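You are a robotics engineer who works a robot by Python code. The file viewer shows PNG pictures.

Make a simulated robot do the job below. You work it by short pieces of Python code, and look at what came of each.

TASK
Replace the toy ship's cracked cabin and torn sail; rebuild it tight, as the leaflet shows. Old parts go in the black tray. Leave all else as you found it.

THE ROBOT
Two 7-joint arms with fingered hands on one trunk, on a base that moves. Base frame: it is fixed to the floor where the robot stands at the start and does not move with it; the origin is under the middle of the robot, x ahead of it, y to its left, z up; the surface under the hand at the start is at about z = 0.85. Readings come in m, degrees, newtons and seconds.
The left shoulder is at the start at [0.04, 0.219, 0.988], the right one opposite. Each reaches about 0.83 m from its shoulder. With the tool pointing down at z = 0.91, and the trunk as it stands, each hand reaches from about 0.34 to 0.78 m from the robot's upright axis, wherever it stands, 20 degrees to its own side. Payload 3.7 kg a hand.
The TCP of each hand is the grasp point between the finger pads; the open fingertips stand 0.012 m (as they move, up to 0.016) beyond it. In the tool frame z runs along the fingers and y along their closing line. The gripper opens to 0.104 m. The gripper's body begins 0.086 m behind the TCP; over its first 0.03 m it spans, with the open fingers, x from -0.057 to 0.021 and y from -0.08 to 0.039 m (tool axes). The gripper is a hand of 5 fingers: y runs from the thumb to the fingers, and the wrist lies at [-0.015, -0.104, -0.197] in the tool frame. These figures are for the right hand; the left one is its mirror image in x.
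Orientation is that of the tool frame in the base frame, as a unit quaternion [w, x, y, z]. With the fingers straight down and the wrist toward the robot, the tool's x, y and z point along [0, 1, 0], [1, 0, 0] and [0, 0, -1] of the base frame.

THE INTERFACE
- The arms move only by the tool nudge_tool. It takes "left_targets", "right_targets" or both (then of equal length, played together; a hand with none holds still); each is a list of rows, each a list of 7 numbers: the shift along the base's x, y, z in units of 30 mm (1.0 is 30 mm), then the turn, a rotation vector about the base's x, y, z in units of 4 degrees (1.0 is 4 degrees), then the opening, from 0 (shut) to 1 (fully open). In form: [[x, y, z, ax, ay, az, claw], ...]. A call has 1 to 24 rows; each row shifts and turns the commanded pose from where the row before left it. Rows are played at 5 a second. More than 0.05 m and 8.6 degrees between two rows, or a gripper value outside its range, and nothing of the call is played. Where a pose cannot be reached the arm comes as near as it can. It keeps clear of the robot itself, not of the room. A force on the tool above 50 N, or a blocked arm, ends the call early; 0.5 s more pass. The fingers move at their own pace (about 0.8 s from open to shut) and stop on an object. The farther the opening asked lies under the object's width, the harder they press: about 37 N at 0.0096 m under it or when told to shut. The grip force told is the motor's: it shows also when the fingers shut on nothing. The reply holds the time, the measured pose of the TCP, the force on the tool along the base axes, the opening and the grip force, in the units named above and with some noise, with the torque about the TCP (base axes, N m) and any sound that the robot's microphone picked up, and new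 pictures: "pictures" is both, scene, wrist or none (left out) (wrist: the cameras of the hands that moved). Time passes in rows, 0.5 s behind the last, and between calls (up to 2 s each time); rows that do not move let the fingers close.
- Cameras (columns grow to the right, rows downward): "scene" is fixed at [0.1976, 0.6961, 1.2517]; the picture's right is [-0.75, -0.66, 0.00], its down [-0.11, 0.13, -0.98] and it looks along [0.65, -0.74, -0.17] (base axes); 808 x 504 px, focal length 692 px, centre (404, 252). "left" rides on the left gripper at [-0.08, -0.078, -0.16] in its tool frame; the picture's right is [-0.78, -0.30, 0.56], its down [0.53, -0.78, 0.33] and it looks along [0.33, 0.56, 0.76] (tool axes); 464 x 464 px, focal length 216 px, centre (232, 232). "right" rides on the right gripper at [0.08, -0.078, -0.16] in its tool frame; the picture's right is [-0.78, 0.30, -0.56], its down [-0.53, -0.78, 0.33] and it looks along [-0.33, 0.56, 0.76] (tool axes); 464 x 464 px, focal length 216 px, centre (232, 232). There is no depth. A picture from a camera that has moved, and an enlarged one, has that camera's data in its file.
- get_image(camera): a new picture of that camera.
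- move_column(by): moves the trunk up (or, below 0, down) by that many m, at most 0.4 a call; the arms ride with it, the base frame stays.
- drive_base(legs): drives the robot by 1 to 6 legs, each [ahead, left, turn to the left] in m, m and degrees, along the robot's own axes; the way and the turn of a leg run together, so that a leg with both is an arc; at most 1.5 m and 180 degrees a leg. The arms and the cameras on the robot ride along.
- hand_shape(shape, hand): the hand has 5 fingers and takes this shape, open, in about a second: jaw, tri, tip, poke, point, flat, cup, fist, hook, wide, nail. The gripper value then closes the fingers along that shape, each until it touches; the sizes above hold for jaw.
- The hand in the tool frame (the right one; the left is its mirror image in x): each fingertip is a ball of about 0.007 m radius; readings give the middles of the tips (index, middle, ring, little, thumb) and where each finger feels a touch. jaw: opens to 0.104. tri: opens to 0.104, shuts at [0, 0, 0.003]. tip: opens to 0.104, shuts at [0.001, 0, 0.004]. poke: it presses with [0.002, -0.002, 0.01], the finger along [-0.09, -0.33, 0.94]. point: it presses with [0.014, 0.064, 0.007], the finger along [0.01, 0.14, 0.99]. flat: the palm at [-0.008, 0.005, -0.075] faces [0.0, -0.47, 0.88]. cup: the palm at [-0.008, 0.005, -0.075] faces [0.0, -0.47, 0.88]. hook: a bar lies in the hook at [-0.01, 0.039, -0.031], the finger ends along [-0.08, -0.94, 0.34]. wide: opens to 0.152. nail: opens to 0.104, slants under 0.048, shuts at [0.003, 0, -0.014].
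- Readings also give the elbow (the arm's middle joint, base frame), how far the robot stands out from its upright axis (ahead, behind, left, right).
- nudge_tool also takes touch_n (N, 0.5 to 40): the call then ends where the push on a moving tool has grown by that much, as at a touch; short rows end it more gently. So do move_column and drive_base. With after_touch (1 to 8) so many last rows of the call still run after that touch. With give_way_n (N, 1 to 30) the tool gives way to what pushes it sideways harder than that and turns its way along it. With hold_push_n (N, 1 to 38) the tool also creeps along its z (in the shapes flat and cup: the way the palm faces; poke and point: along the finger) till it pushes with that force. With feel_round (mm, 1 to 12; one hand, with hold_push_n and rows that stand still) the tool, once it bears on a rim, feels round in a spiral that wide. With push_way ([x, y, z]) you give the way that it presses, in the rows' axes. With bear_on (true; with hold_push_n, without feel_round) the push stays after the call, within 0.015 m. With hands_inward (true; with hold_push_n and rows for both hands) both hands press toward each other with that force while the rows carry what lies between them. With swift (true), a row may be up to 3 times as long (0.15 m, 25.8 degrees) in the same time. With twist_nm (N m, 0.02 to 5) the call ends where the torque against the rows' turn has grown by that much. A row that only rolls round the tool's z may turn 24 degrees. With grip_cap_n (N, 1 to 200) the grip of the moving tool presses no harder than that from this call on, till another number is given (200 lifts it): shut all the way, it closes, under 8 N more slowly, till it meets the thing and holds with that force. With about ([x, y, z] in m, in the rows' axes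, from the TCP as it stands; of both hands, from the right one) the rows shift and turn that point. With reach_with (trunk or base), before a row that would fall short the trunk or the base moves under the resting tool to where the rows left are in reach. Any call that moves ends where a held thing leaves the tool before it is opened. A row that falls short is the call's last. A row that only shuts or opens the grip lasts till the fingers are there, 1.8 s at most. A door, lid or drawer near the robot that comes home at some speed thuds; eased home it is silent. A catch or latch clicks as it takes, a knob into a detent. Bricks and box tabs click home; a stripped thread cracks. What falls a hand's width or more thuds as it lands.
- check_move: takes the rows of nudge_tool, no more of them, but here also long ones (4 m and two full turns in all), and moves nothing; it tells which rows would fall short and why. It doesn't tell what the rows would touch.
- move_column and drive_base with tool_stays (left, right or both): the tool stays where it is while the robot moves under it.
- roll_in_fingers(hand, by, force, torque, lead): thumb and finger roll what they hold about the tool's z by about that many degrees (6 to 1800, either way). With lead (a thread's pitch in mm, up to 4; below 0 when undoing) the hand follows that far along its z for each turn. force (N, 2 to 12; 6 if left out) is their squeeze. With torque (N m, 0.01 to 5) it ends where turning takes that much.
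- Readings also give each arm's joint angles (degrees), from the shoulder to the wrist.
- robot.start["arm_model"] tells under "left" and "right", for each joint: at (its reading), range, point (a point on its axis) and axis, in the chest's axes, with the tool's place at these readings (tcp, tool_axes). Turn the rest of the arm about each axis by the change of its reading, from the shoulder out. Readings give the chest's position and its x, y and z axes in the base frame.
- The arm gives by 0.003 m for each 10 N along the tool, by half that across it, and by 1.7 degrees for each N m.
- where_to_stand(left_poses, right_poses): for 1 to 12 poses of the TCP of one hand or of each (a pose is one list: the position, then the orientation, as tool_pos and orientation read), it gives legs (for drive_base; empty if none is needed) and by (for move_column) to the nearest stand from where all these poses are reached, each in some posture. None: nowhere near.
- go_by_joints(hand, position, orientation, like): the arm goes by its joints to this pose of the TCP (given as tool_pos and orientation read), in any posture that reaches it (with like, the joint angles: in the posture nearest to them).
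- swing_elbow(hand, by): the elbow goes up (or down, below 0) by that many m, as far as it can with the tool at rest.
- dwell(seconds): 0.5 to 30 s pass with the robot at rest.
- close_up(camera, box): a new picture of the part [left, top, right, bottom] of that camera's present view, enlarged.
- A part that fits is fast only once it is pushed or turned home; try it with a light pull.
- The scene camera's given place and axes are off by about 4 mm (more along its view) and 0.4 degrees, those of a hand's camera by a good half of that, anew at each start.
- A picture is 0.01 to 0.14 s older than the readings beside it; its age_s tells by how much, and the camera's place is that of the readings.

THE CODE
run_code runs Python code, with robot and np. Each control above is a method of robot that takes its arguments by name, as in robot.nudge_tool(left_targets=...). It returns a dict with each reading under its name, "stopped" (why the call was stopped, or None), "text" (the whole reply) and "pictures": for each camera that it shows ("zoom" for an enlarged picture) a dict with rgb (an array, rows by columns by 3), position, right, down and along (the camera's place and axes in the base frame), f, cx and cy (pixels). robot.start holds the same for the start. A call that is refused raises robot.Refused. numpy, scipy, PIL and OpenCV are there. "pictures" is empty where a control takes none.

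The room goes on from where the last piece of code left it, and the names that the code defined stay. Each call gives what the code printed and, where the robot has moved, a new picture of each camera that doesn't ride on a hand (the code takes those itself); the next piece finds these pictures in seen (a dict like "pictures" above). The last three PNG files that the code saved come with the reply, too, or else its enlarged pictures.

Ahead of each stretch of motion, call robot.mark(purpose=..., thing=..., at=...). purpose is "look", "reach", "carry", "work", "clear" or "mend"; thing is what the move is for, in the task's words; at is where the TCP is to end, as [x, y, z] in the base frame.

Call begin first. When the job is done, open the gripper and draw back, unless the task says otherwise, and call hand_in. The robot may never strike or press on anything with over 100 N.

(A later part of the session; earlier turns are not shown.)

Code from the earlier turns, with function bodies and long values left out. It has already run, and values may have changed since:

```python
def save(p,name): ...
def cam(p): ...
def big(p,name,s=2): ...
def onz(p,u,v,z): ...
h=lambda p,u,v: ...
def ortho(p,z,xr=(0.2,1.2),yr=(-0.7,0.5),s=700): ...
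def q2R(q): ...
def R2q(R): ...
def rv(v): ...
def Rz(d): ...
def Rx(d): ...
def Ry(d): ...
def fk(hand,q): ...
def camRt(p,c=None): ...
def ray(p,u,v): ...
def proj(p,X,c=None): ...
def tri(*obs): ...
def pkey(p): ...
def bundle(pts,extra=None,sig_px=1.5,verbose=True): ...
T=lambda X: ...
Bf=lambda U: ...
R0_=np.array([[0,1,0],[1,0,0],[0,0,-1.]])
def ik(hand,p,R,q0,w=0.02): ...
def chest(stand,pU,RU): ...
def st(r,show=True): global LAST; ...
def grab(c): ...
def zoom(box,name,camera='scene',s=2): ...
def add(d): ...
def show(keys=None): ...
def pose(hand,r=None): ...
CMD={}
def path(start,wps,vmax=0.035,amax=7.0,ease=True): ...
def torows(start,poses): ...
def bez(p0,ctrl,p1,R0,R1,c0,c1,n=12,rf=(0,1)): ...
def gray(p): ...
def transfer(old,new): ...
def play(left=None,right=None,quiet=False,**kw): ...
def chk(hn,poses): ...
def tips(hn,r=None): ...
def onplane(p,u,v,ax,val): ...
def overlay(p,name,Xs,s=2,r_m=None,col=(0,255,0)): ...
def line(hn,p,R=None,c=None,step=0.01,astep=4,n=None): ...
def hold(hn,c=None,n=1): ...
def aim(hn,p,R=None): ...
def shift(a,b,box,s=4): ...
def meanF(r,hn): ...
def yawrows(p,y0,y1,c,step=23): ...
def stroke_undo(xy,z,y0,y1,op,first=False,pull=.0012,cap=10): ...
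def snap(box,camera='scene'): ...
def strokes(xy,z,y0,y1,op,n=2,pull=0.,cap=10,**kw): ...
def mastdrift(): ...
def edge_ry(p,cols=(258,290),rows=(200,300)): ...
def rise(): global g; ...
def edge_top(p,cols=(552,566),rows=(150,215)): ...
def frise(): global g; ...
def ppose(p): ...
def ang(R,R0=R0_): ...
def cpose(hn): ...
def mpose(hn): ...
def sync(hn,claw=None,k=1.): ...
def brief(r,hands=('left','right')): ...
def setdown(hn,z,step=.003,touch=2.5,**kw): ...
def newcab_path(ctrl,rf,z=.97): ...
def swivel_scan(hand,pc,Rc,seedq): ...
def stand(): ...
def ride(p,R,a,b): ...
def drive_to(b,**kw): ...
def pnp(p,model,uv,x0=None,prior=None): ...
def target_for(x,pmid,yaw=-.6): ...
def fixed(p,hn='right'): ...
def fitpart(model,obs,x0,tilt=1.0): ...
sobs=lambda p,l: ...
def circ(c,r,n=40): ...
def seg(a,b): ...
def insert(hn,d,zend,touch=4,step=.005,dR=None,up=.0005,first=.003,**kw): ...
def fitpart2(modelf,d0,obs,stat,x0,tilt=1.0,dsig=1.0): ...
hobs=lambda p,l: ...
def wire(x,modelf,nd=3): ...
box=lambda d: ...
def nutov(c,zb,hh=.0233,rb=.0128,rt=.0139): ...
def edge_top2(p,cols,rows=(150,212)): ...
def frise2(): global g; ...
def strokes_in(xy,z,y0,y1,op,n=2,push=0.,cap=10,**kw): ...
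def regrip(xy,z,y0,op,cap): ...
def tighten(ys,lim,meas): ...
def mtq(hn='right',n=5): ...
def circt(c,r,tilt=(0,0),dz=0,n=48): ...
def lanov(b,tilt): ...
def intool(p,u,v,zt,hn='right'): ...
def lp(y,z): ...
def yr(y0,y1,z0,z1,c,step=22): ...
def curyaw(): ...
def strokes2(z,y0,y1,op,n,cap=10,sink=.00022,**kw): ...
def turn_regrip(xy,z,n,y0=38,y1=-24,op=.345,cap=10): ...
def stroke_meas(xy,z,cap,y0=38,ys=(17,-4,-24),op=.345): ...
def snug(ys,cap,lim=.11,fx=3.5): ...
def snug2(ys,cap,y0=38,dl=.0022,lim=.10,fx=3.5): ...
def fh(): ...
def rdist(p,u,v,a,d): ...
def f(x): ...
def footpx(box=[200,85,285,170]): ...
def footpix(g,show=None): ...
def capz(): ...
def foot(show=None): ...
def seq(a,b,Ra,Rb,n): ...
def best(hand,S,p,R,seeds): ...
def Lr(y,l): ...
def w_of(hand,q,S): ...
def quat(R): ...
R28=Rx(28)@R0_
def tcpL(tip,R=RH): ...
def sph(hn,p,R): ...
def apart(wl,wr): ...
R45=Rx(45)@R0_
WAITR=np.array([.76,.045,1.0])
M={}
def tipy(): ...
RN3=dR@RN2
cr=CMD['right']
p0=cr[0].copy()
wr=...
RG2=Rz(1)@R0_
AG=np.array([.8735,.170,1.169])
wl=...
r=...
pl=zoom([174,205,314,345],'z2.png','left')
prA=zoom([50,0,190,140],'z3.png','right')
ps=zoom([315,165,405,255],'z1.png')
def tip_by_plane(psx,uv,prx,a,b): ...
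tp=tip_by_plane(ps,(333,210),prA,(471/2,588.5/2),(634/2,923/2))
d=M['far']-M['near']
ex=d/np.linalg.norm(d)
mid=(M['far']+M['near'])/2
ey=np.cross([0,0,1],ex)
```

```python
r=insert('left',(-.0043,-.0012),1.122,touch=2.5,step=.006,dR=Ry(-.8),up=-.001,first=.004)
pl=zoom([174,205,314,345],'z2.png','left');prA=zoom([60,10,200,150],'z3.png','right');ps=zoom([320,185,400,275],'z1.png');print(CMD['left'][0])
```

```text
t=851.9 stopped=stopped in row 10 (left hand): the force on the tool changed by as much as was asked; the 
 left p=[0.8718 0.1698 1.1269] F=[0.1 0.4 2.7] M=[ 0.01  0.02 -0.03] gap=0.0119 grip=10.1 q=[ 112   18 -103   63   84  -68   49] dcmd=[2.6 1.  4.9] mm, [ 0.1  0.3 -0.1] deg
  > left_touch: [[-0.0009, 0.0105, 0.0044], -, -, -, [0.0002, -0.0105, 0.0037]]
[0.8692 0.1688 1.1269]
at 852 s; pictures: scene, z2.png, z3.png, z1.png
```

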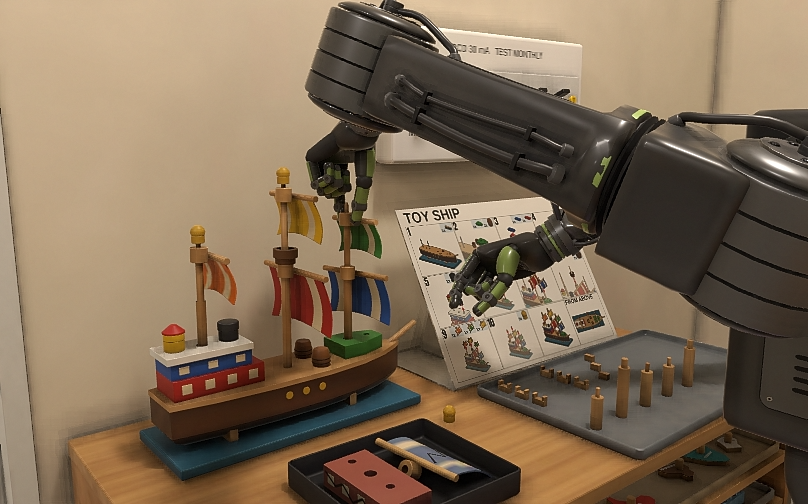

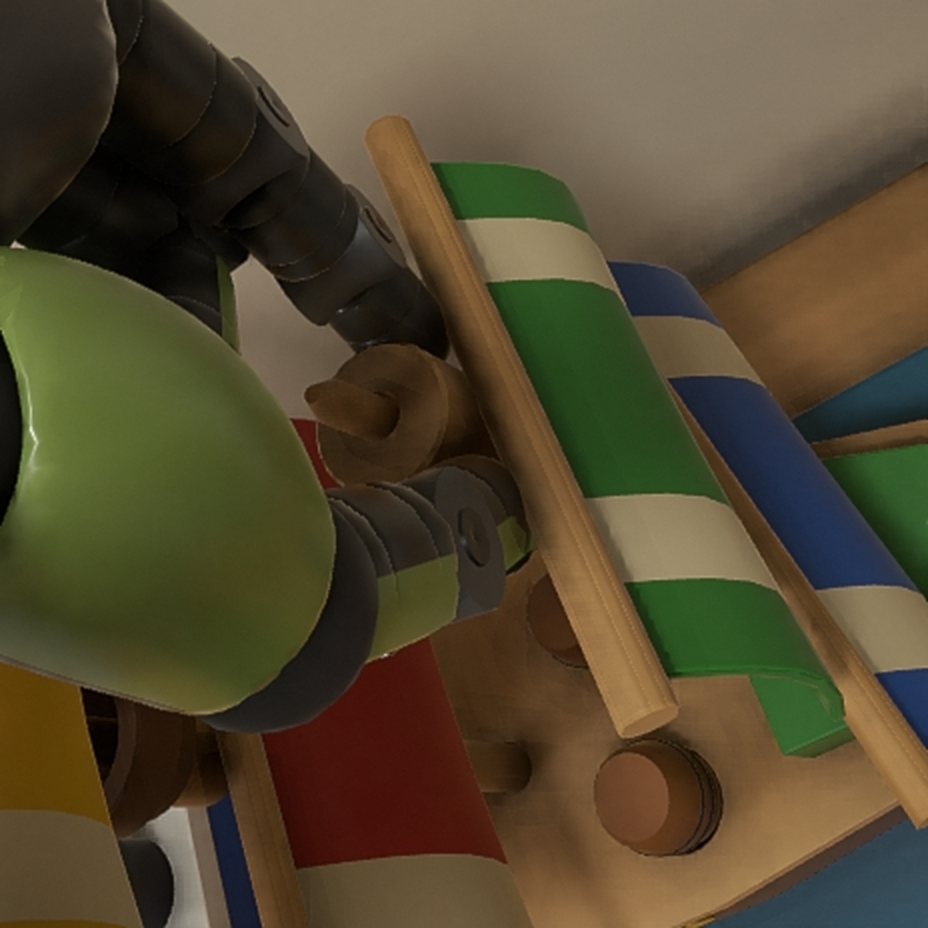

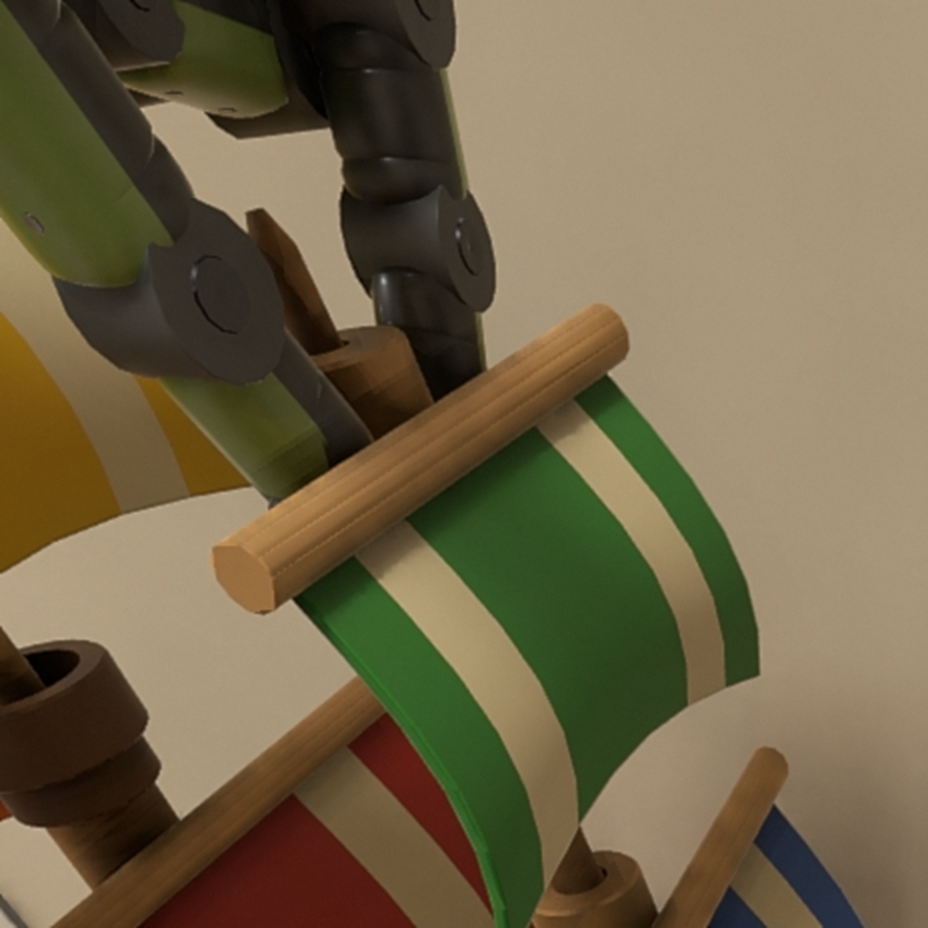

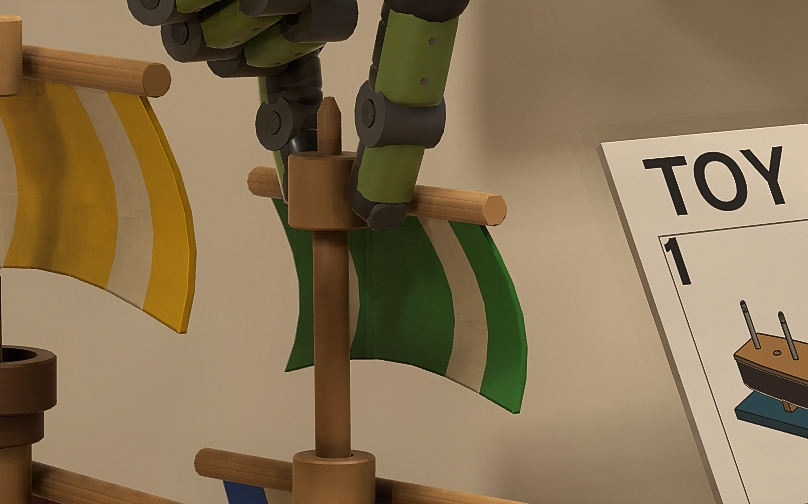

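```python
cl=CMD['left'];cl[0]=np.array([.8700,.1690,1.1269]);p0=cl[0].copy();Rl=cl[1]
WAITL2=np.array([.72,.335,1.18])
wl=[(p0+[0,.0008,.0005],Rl,.22),(p0+[0,.002,.002],Rl,.31),(p0+[0,.0025,.008],Rl,.32)]
wl+=path(wl[-1],[(p0+[0,.003,.042],Rl,.33),([.84,.185,1.195],Rl,.34),([.77,.245,1.20],Rz(-2)@R0_,.35),(WAITL2,Rz(-6)@R0_,.36)],vmax=.028)
CAPP=np.array([.7359,.1042,.8635]);GP=CAPP-R28@np.array([0,-.0018,.0035]);PREP=GP-.035*R28[:,2]
sync('right',k=.5);CMD['right'][1]=R45
wr=path(tuple(CMD['right']),[([.745,.07,.94],Rx(32)@R0_,.31),(PREP,R28,.30)],vmax=.018,amax=4)
wl,wr=apart(wl,[tuple(CMD['right'])]*4+wr+[wr[-1]])
if chk('left',wl) and chk('right',wr):
    robot.mark(purpose='reach',thing='fore mast cap',at=[float(x) for x in Bf(GP)])
    r=play(wl,wr)
    pr=zoom([170,230,290,350],'z3.png','right');ps=zoom([420,385,480,430],'z1.png');psF=zoom([310,190,420,330],'z2.png')
```

```text
apart [132 133 137 147 164 177 179 174 174 178 187 197 209 220 226]
left 15 rows: every row is in reach
right 15 rows: every row is in reach
t=856.7 stopped=None
 left p=[0.72   0.3363 1.1817] F=[-0.1  0.1 -0.7] M=[-0.   -0.03 -0.01] gap=0.0365 grip=0.2 q=[124  57 -98 101  89 -77  39] dcmd=[0.  1.3 1.7] mm, [ 0.1  0.1 -0. ] deg
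 right p=[0.7363 0.0856 0.8987] F=[-1.2 -0.2 -0.6] M=[-0.02 -0.   -0.01] gap=0.0289 grip=0.1 q=[  71   31  -88  102 -142   53  -86] dcmd=[-1.4 -0.5  1.2] mm, [-0.1 -0.1  0. ] deg
at 857 s; pictures: scene, z3.png, z1.png, z2.png
```

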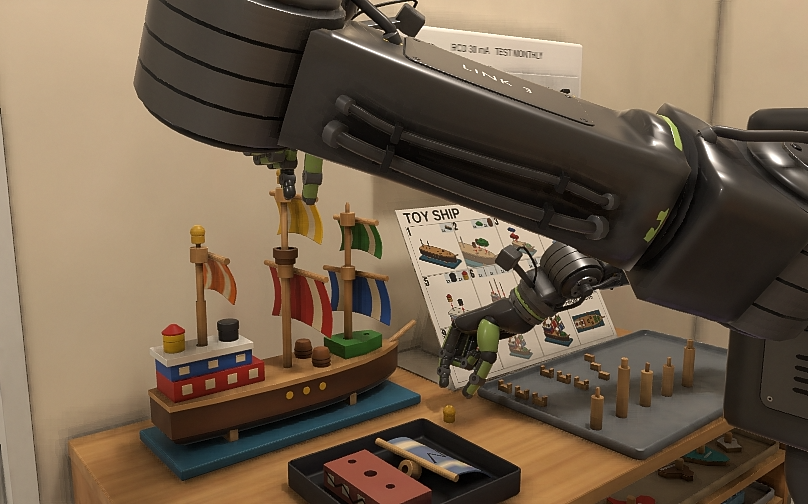

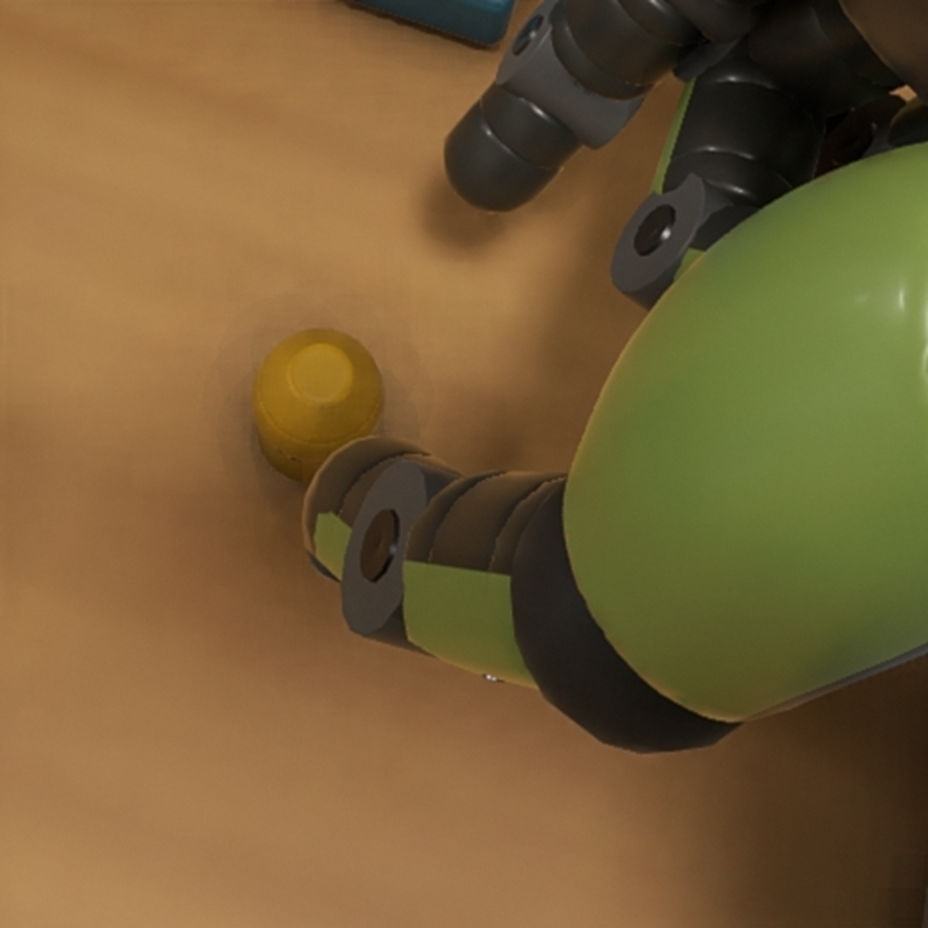

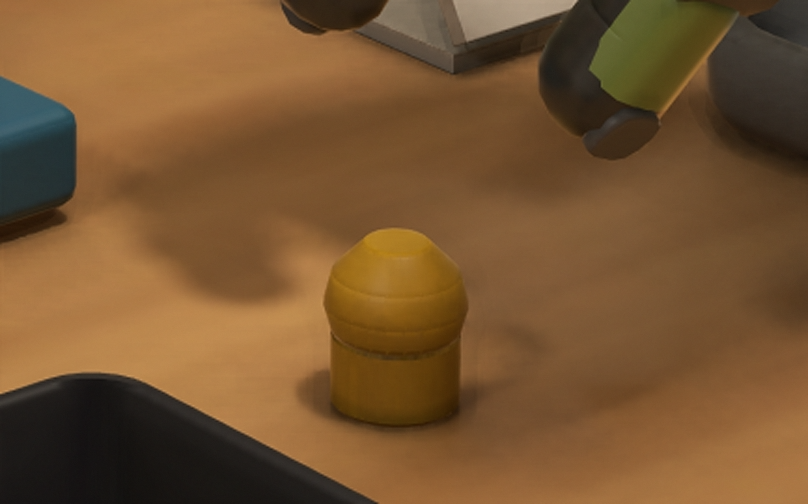

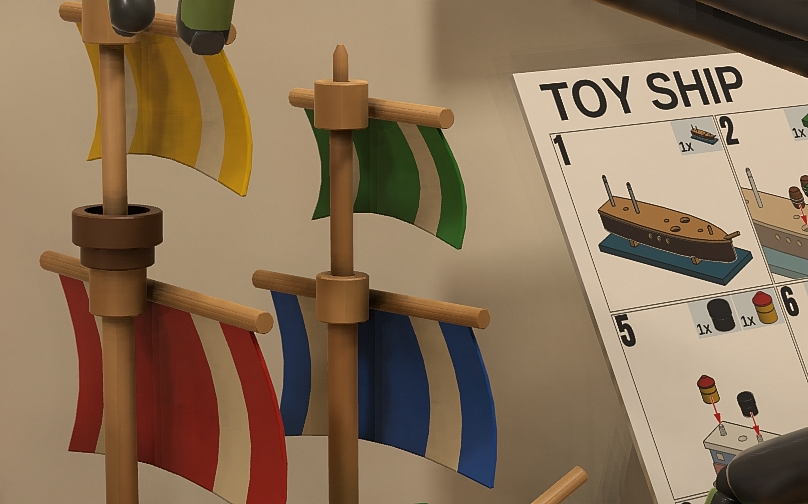

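```python
X,e=tri(h(pr,319,372),(ps,397,242));X=T(X);print(X.round(4),e)
c0=T(onz(*h(pr,319,372),.8745));pm,Rm=ppose(pr);print(c0.round(4),pm.round(4),mpose('right')[0].round(4))
d=np.r_[c0[:2],.8745-.0115]-(pm+Rm@np.array([.0002,-.002,.0035]));GP=CMD['right'][0]+d;print(d.round(4),GP.round(4))
w=path(tuple(CMD['right']),[(GP-.014*R28[:,2],R28,.29),(GP,R28,.28)],vmax=.011)+[(GP,R28,.28)]
r=play(None,w,touch_n=4,quiet=True);brief(r,('right',))
pr=zoom([190,235,270,315],'z3.png','right');ps=zoom([420,385,480,430],'z1.png')
```

```text
[0.7357 0.1007 0.8717] [0.5, 0.5]
[0.7342 0.1002 0.8745] [0.7365 0.0863 0.898 ] [0.7363 0.0856 0.8987]
[-0.0003  0.0121 -0.032 ] [0.7374 0.0983 0.8655]
t=858.5 stopped=None
 right p=[0.736  0.0983 0.8672] F=[-0.1  0.1 -0.1] M=[0.03 0.04 0.01] gap=0.0280 grip=0.0 q=[  67   28  -89   98 -147   52  -85] dcmd=[-1.4  0.1  1.8] mm, [-0.2 -0.1  0. ] deg
at 858 s; pictures: scene, z3.png, z1.png
```

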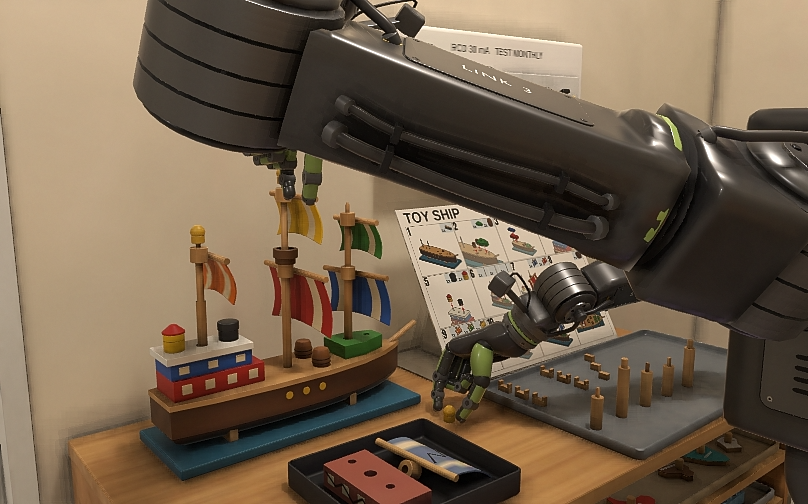

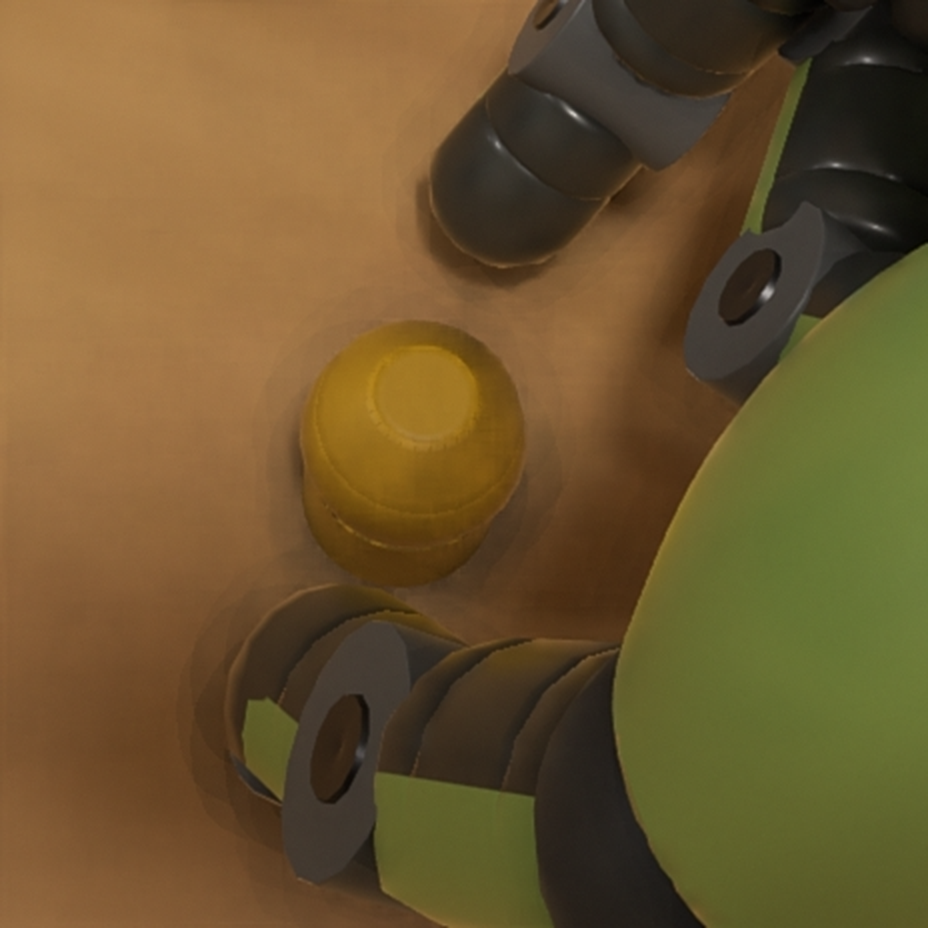

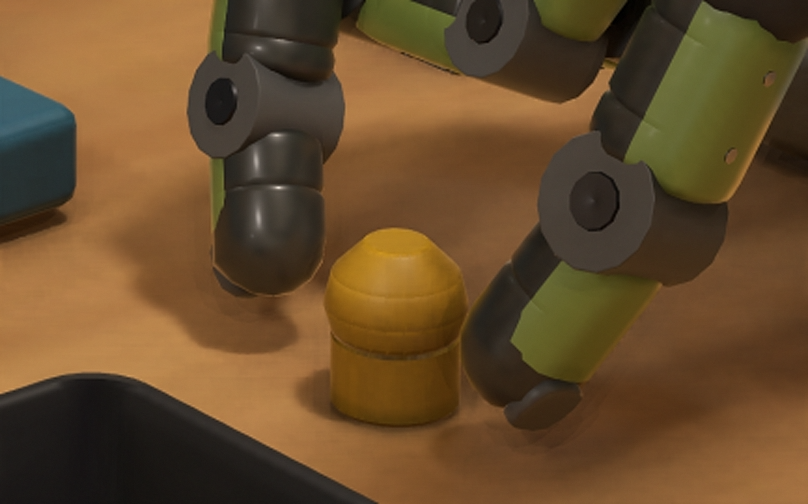

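```python
GP=CMD['right'][0]+[0,0,-.0035]
r=play(None,[(GP,R28,.28),(GP,R28,.28),(GP,R28,0.)],grip_cap_n=12);print(r['right_fingertips'][0],r['right_fingertips'][4])
pr=zoom([190,235,270,315],'z3.png','right');ps=zoom([420,385,480,430],'z1.png');pl=zoom([270,50,370,150],'z2.png','left')
```

```text
t=860.5 stopped=None
 right p=[0.7371 0.0969 0.8635] F=[ 0.3  0.7 -0.6] M=[ 0.01 -0.02  0.03] gap=0.0098 grip=11.7 q=[  67   28  -89   98 -147   51  -85] dcmd=[-0.4 -1.4  1.6] mm, [-0.2 -0.1 -0. ] deg
  > left_mean force: [0.06, 0.0, 0.06]
  > right_mean force: [0.18, -0.08, 0.14]
  > right_touch: [[0.0019, 0.0061, 0.0042], -, -, -, [0.0008, -0.0094, 0.0012]]
[0.002, 0.0096, 0.0037] [0.0001, -0.014, 0.0029]
at 860 s; pictures: scene, z3.png, z1.png, z2.png
```

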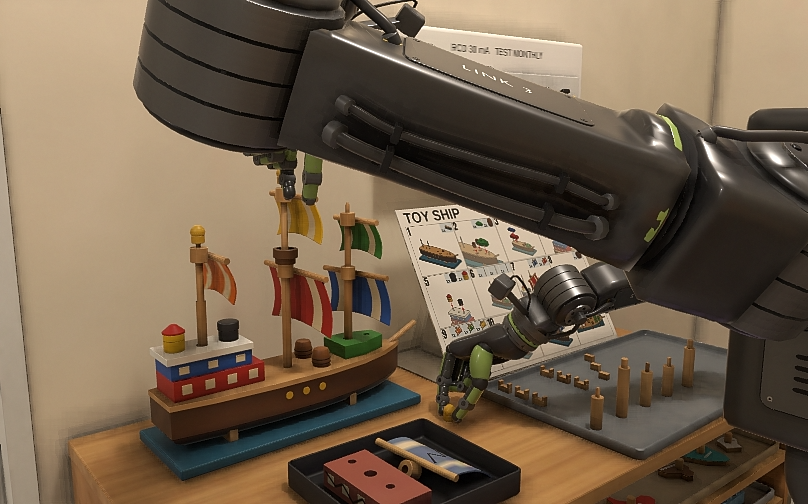

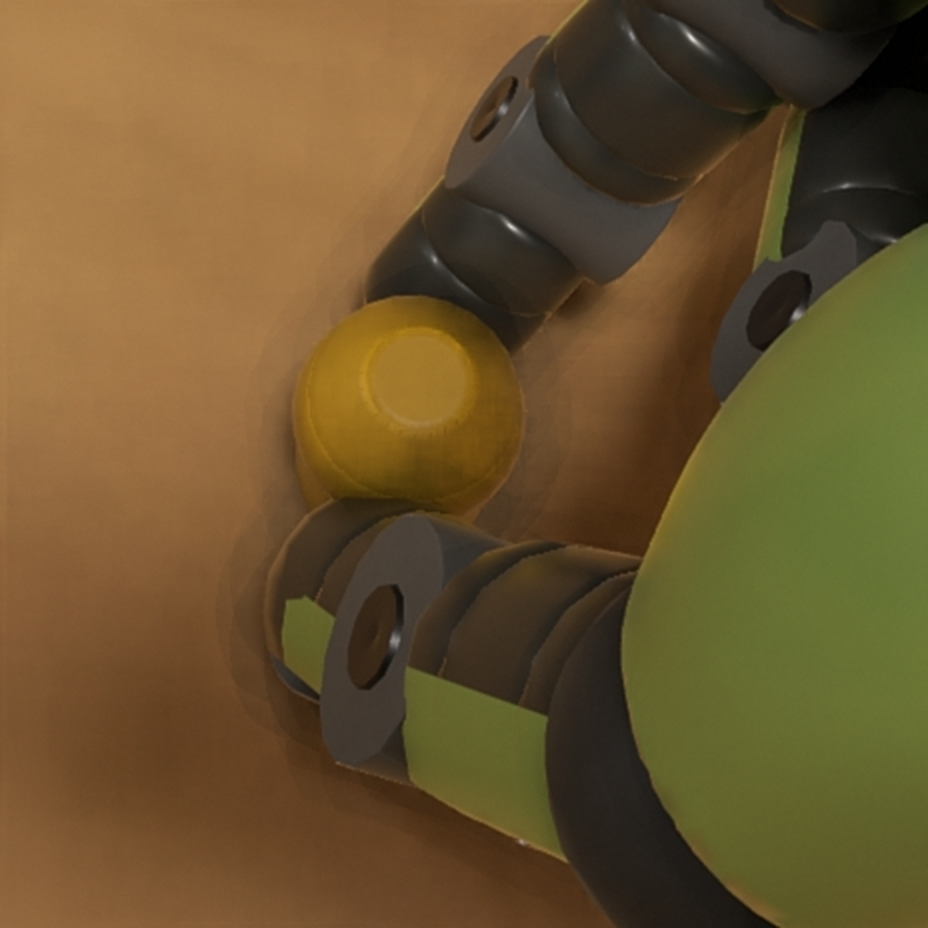

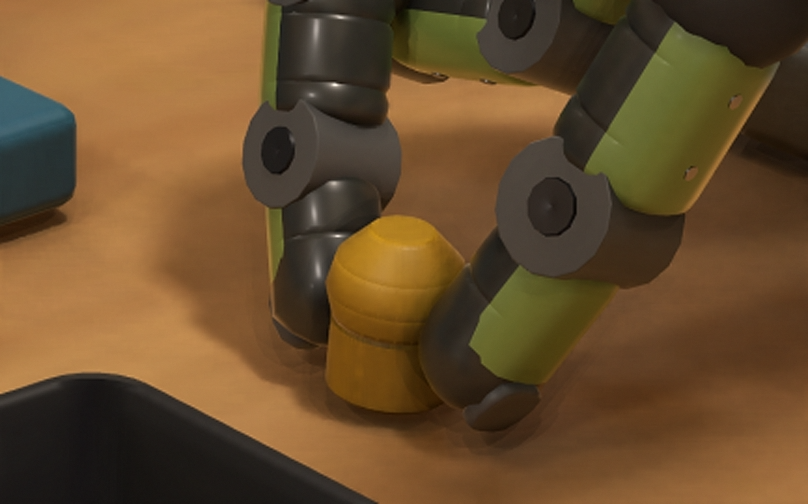

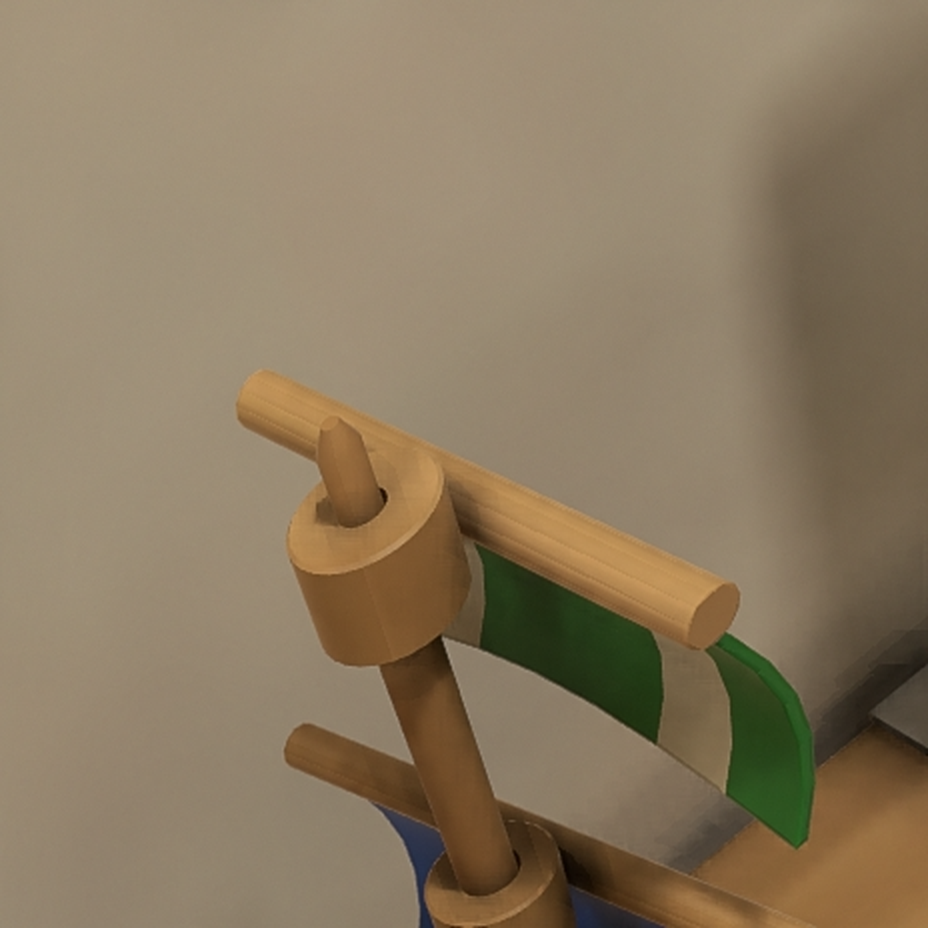

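```python
tp,e=tri(h(pl,331,423),(psF,340,45));tp=T(tp);print(tp.round(4),e)
for nm,a,b in [('gnear',(714,616),(446,118)),('gfar',(256,395),(294,98)),('bfar',(301,745),(257,278))]:
    X,e=tri(h(pl,*a),(psF,*b));print(nm,T(X).round(4),e)
print('bnear',T(onz(psF,483,319,1.0435)).round(4))
CREF2=pr;RC=Ry(3.5)@Rx(29)@R0_
cr=CMD['right'];AC=np.array([.8728+.002,.1724-.003,1.164])
w=path(tuple(cr),[(cr[0]+[0,-.002,.04],R28,0.),([.75,.085,1.0],R28,0.),([.775,.085,1.13],RC,0.),([.84,.135,1.185],RC,0.),(AC+[-.002,-.004,.009],RC,0.),(AC,RC,0.)],vmax=.034)
_=apart([tuple(CMD['left'])],w)
if chk('right',w):
    robot.mark(purpose='carry',thing='fore mast cap',at=[float(x) for x in Bf(AC-[0,0,.017])])
    r=play(None,w+[w[-1]])
    pr=zoom([190,235,270,315],'z3.png','right');ps=zoom([325,180,375,225],'z1.png');pl=zoom([275,55,335,115],'z2.png','left')
```

```text
[0.8731 0.1718 1.1461] [0.4, 0.4]
gnear [0.8259 0.156  1.1214] [0.5, 0.5]
gfar [0.9228 0.1609 1.1196] [0.4, 0.4]
bfar [0.9362 0.1715 1.0442] [0.5, 0.5]
bnear [0.8188 0.1447 1.0435]
apart [224 213 205 202 190 173 159 150 146 140 137 139 142 137 130]
right 15 rows: every row is in reach
t=864.0 stopped=None
 right p=[0.876  0.1693 1.1641] F=[-0.1 -0.6 -0.1] M=[0.   0.   0.01] gap=0.0101 grip=12.0 q=[ 100   -1  -74   42 -102   66 -125] dcmd=[ 1.2 -0.1  0.1] mm, [-0.2 -0.4 -0.1] deg
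  > right_touch: [[0.0032, 0.0065, 0.0044], -, -, -, [0.0016, -0.0109, 0.002]]
at 864 s; pictures: scene, z3.png, z1.png, z2.png
```

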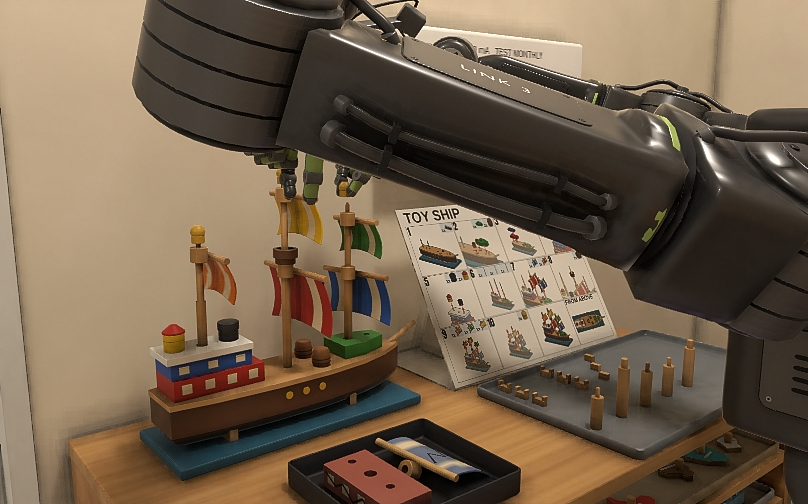

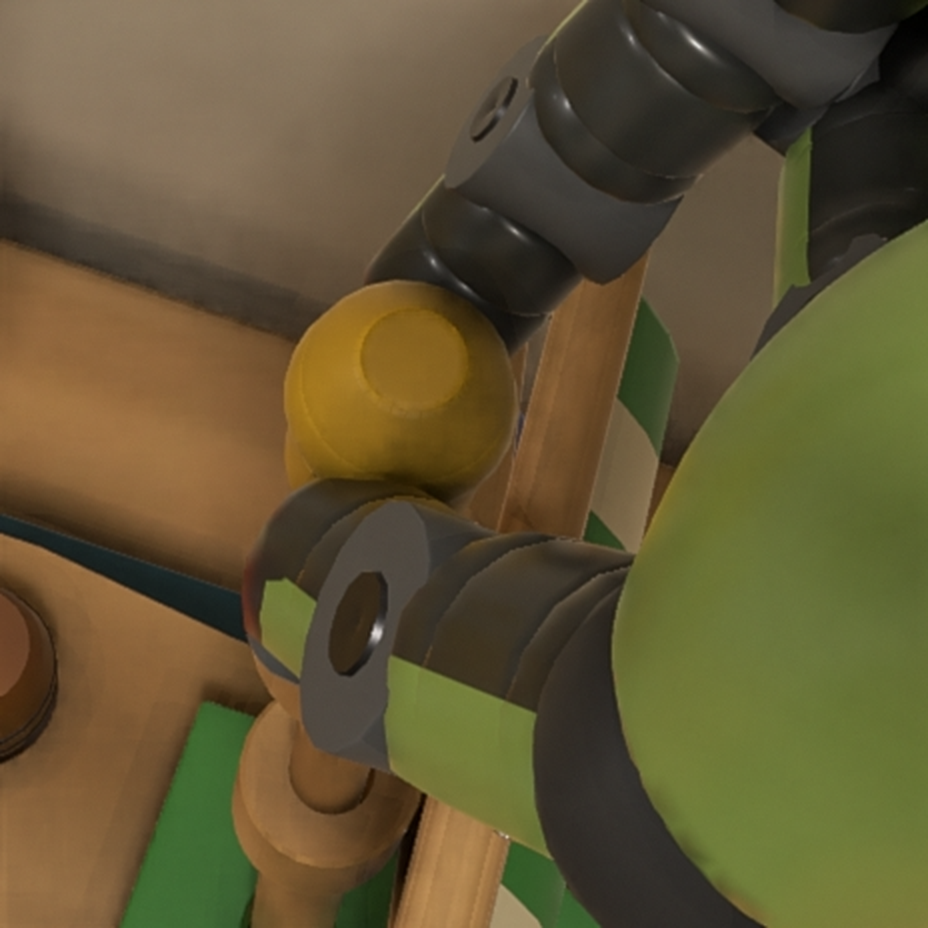

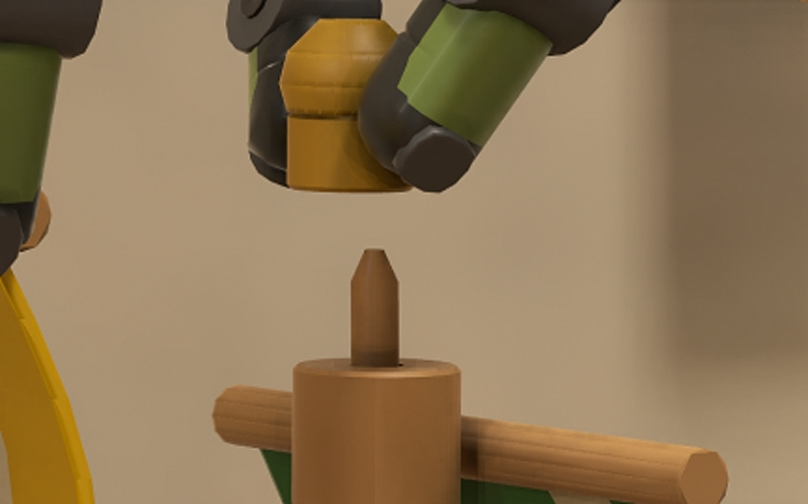

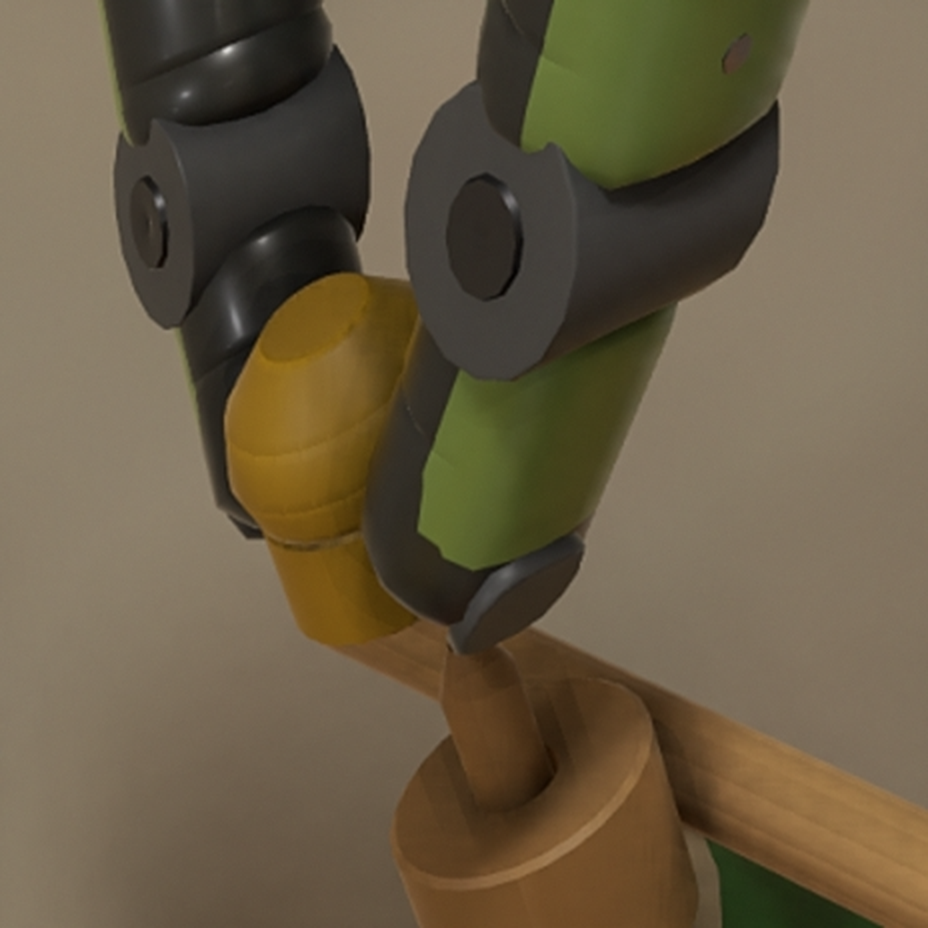

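```python
ct,e=tri(h(pr,414,358),(ps,350,19.5),h(pl,314,320));ct=T(ct);print('cap top',ct.round(4),e)
ct2,e=tri(h(pr,414,358),(ps,350,19.5));ct2=T(ct2);print('cap top',ct2.round(4),e)
bc,e=tri(h(pr,331,778),(psF,342,275));bc=T(bc);print('mast at blue collar',bc.round(4),e)
# tip on the scene ray, at the u of the mast seen by the right camera
for uu in (.872,.873,.874): print(onplane(ps,374.5,249.5,0,uu).round(4))
overlay(pl,'z2.png',[circ([*ct2[:2],ct2[2]],.004),circ([*ct2[:2],ct2[2]-.0213],.0078),circ([.873,.172,1.1313],.0102),circ([.873,.172,1.1461],.0012)])
overlay(pr,'z3.png',[circ([*ct2[:2],ct2[2]],.004),circ([*ct2[:2],ct2[2]-.0075],.0088),circ([*ct2[:2],ct2[2]-.0213],.0078),circ([.8727,.1722,1.055],.0102),circ([.8727,.1722,1.055],.0045)])
```

```text
cap top [0.8761 0.1728 1.1744] [0.3, 0.6, 0.9]
cap top [0.8763 0.1728 1.1749] [0.1, 0.1]
mast at blue collar [0.8723 0.1727 1.0558] [0.5, 0.5]
[0.872  0.1728 1.1467]
[0.873  0.1721 1.1466]
[0.874  0.1714 1.1464]
at 864 s; pictures: z2.png, z3.png
```

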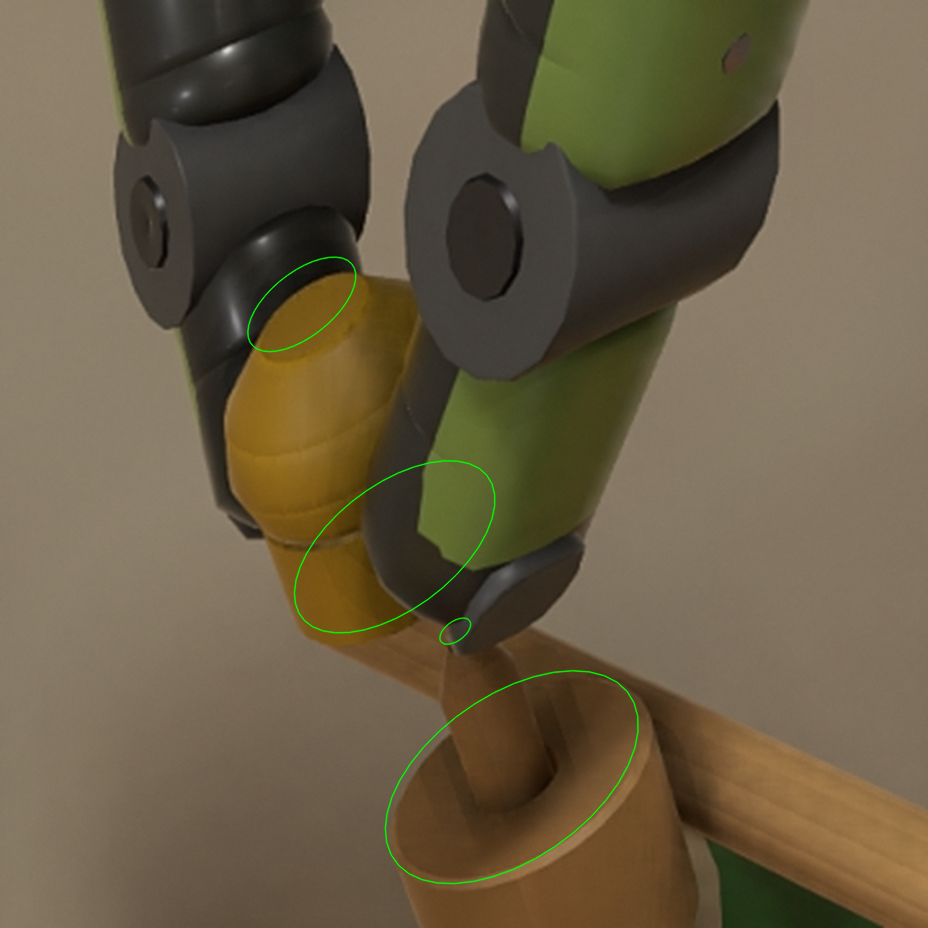

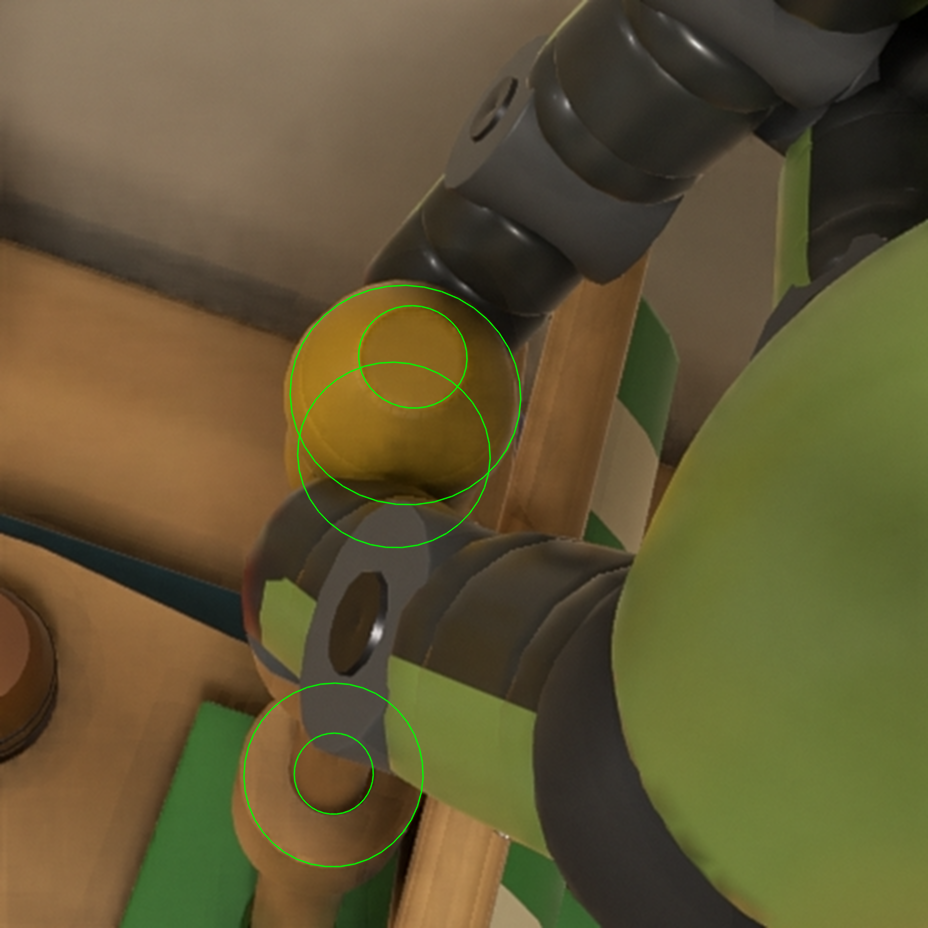

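```python
cr=CMD['right'];pm,Rm=ppose(pr);rel=np.array([.8746,.1740,1.1535])-pm
dR=Rx(-2.3)@Ry(-3.3);sh=(rel-dR@rel)
r=insert('right',(sh[0]-.002,sh[1]-.002),cr[0][2]-.0175,touch=3,step=.003,dR=dR,up=-.001,first=.003)
print(CMD['right'][0])
pr=zoom([190,235,270,315],'z3.png','right');ps=zoom([325,185,375,230],'z1.png');pl=zoom([275,60,335,120],'z2.png','left')
```

```text
t=865.8 stopped=None
 right p=[0.8727 0.1686 1.1492] F=[0.1 0.2 1.4] M=[-0.04 -0.03  0.02] gap=0.0101 grip=12.2 q=[  99    2  -77   50 -106   64 -120] dcmd=[0.5 0.8 2.7] mm, [-0.1 -0.2 -0.2] deg
  > right_touch: [[0.0029, 0.006, 0.0038], -, -, -, [0.0025, -0.0102, 0.0019]]
[0.8722 0.1678 1.1465]
at 866 s; pictures: scene, z3.png, z1.png, z2.png
```

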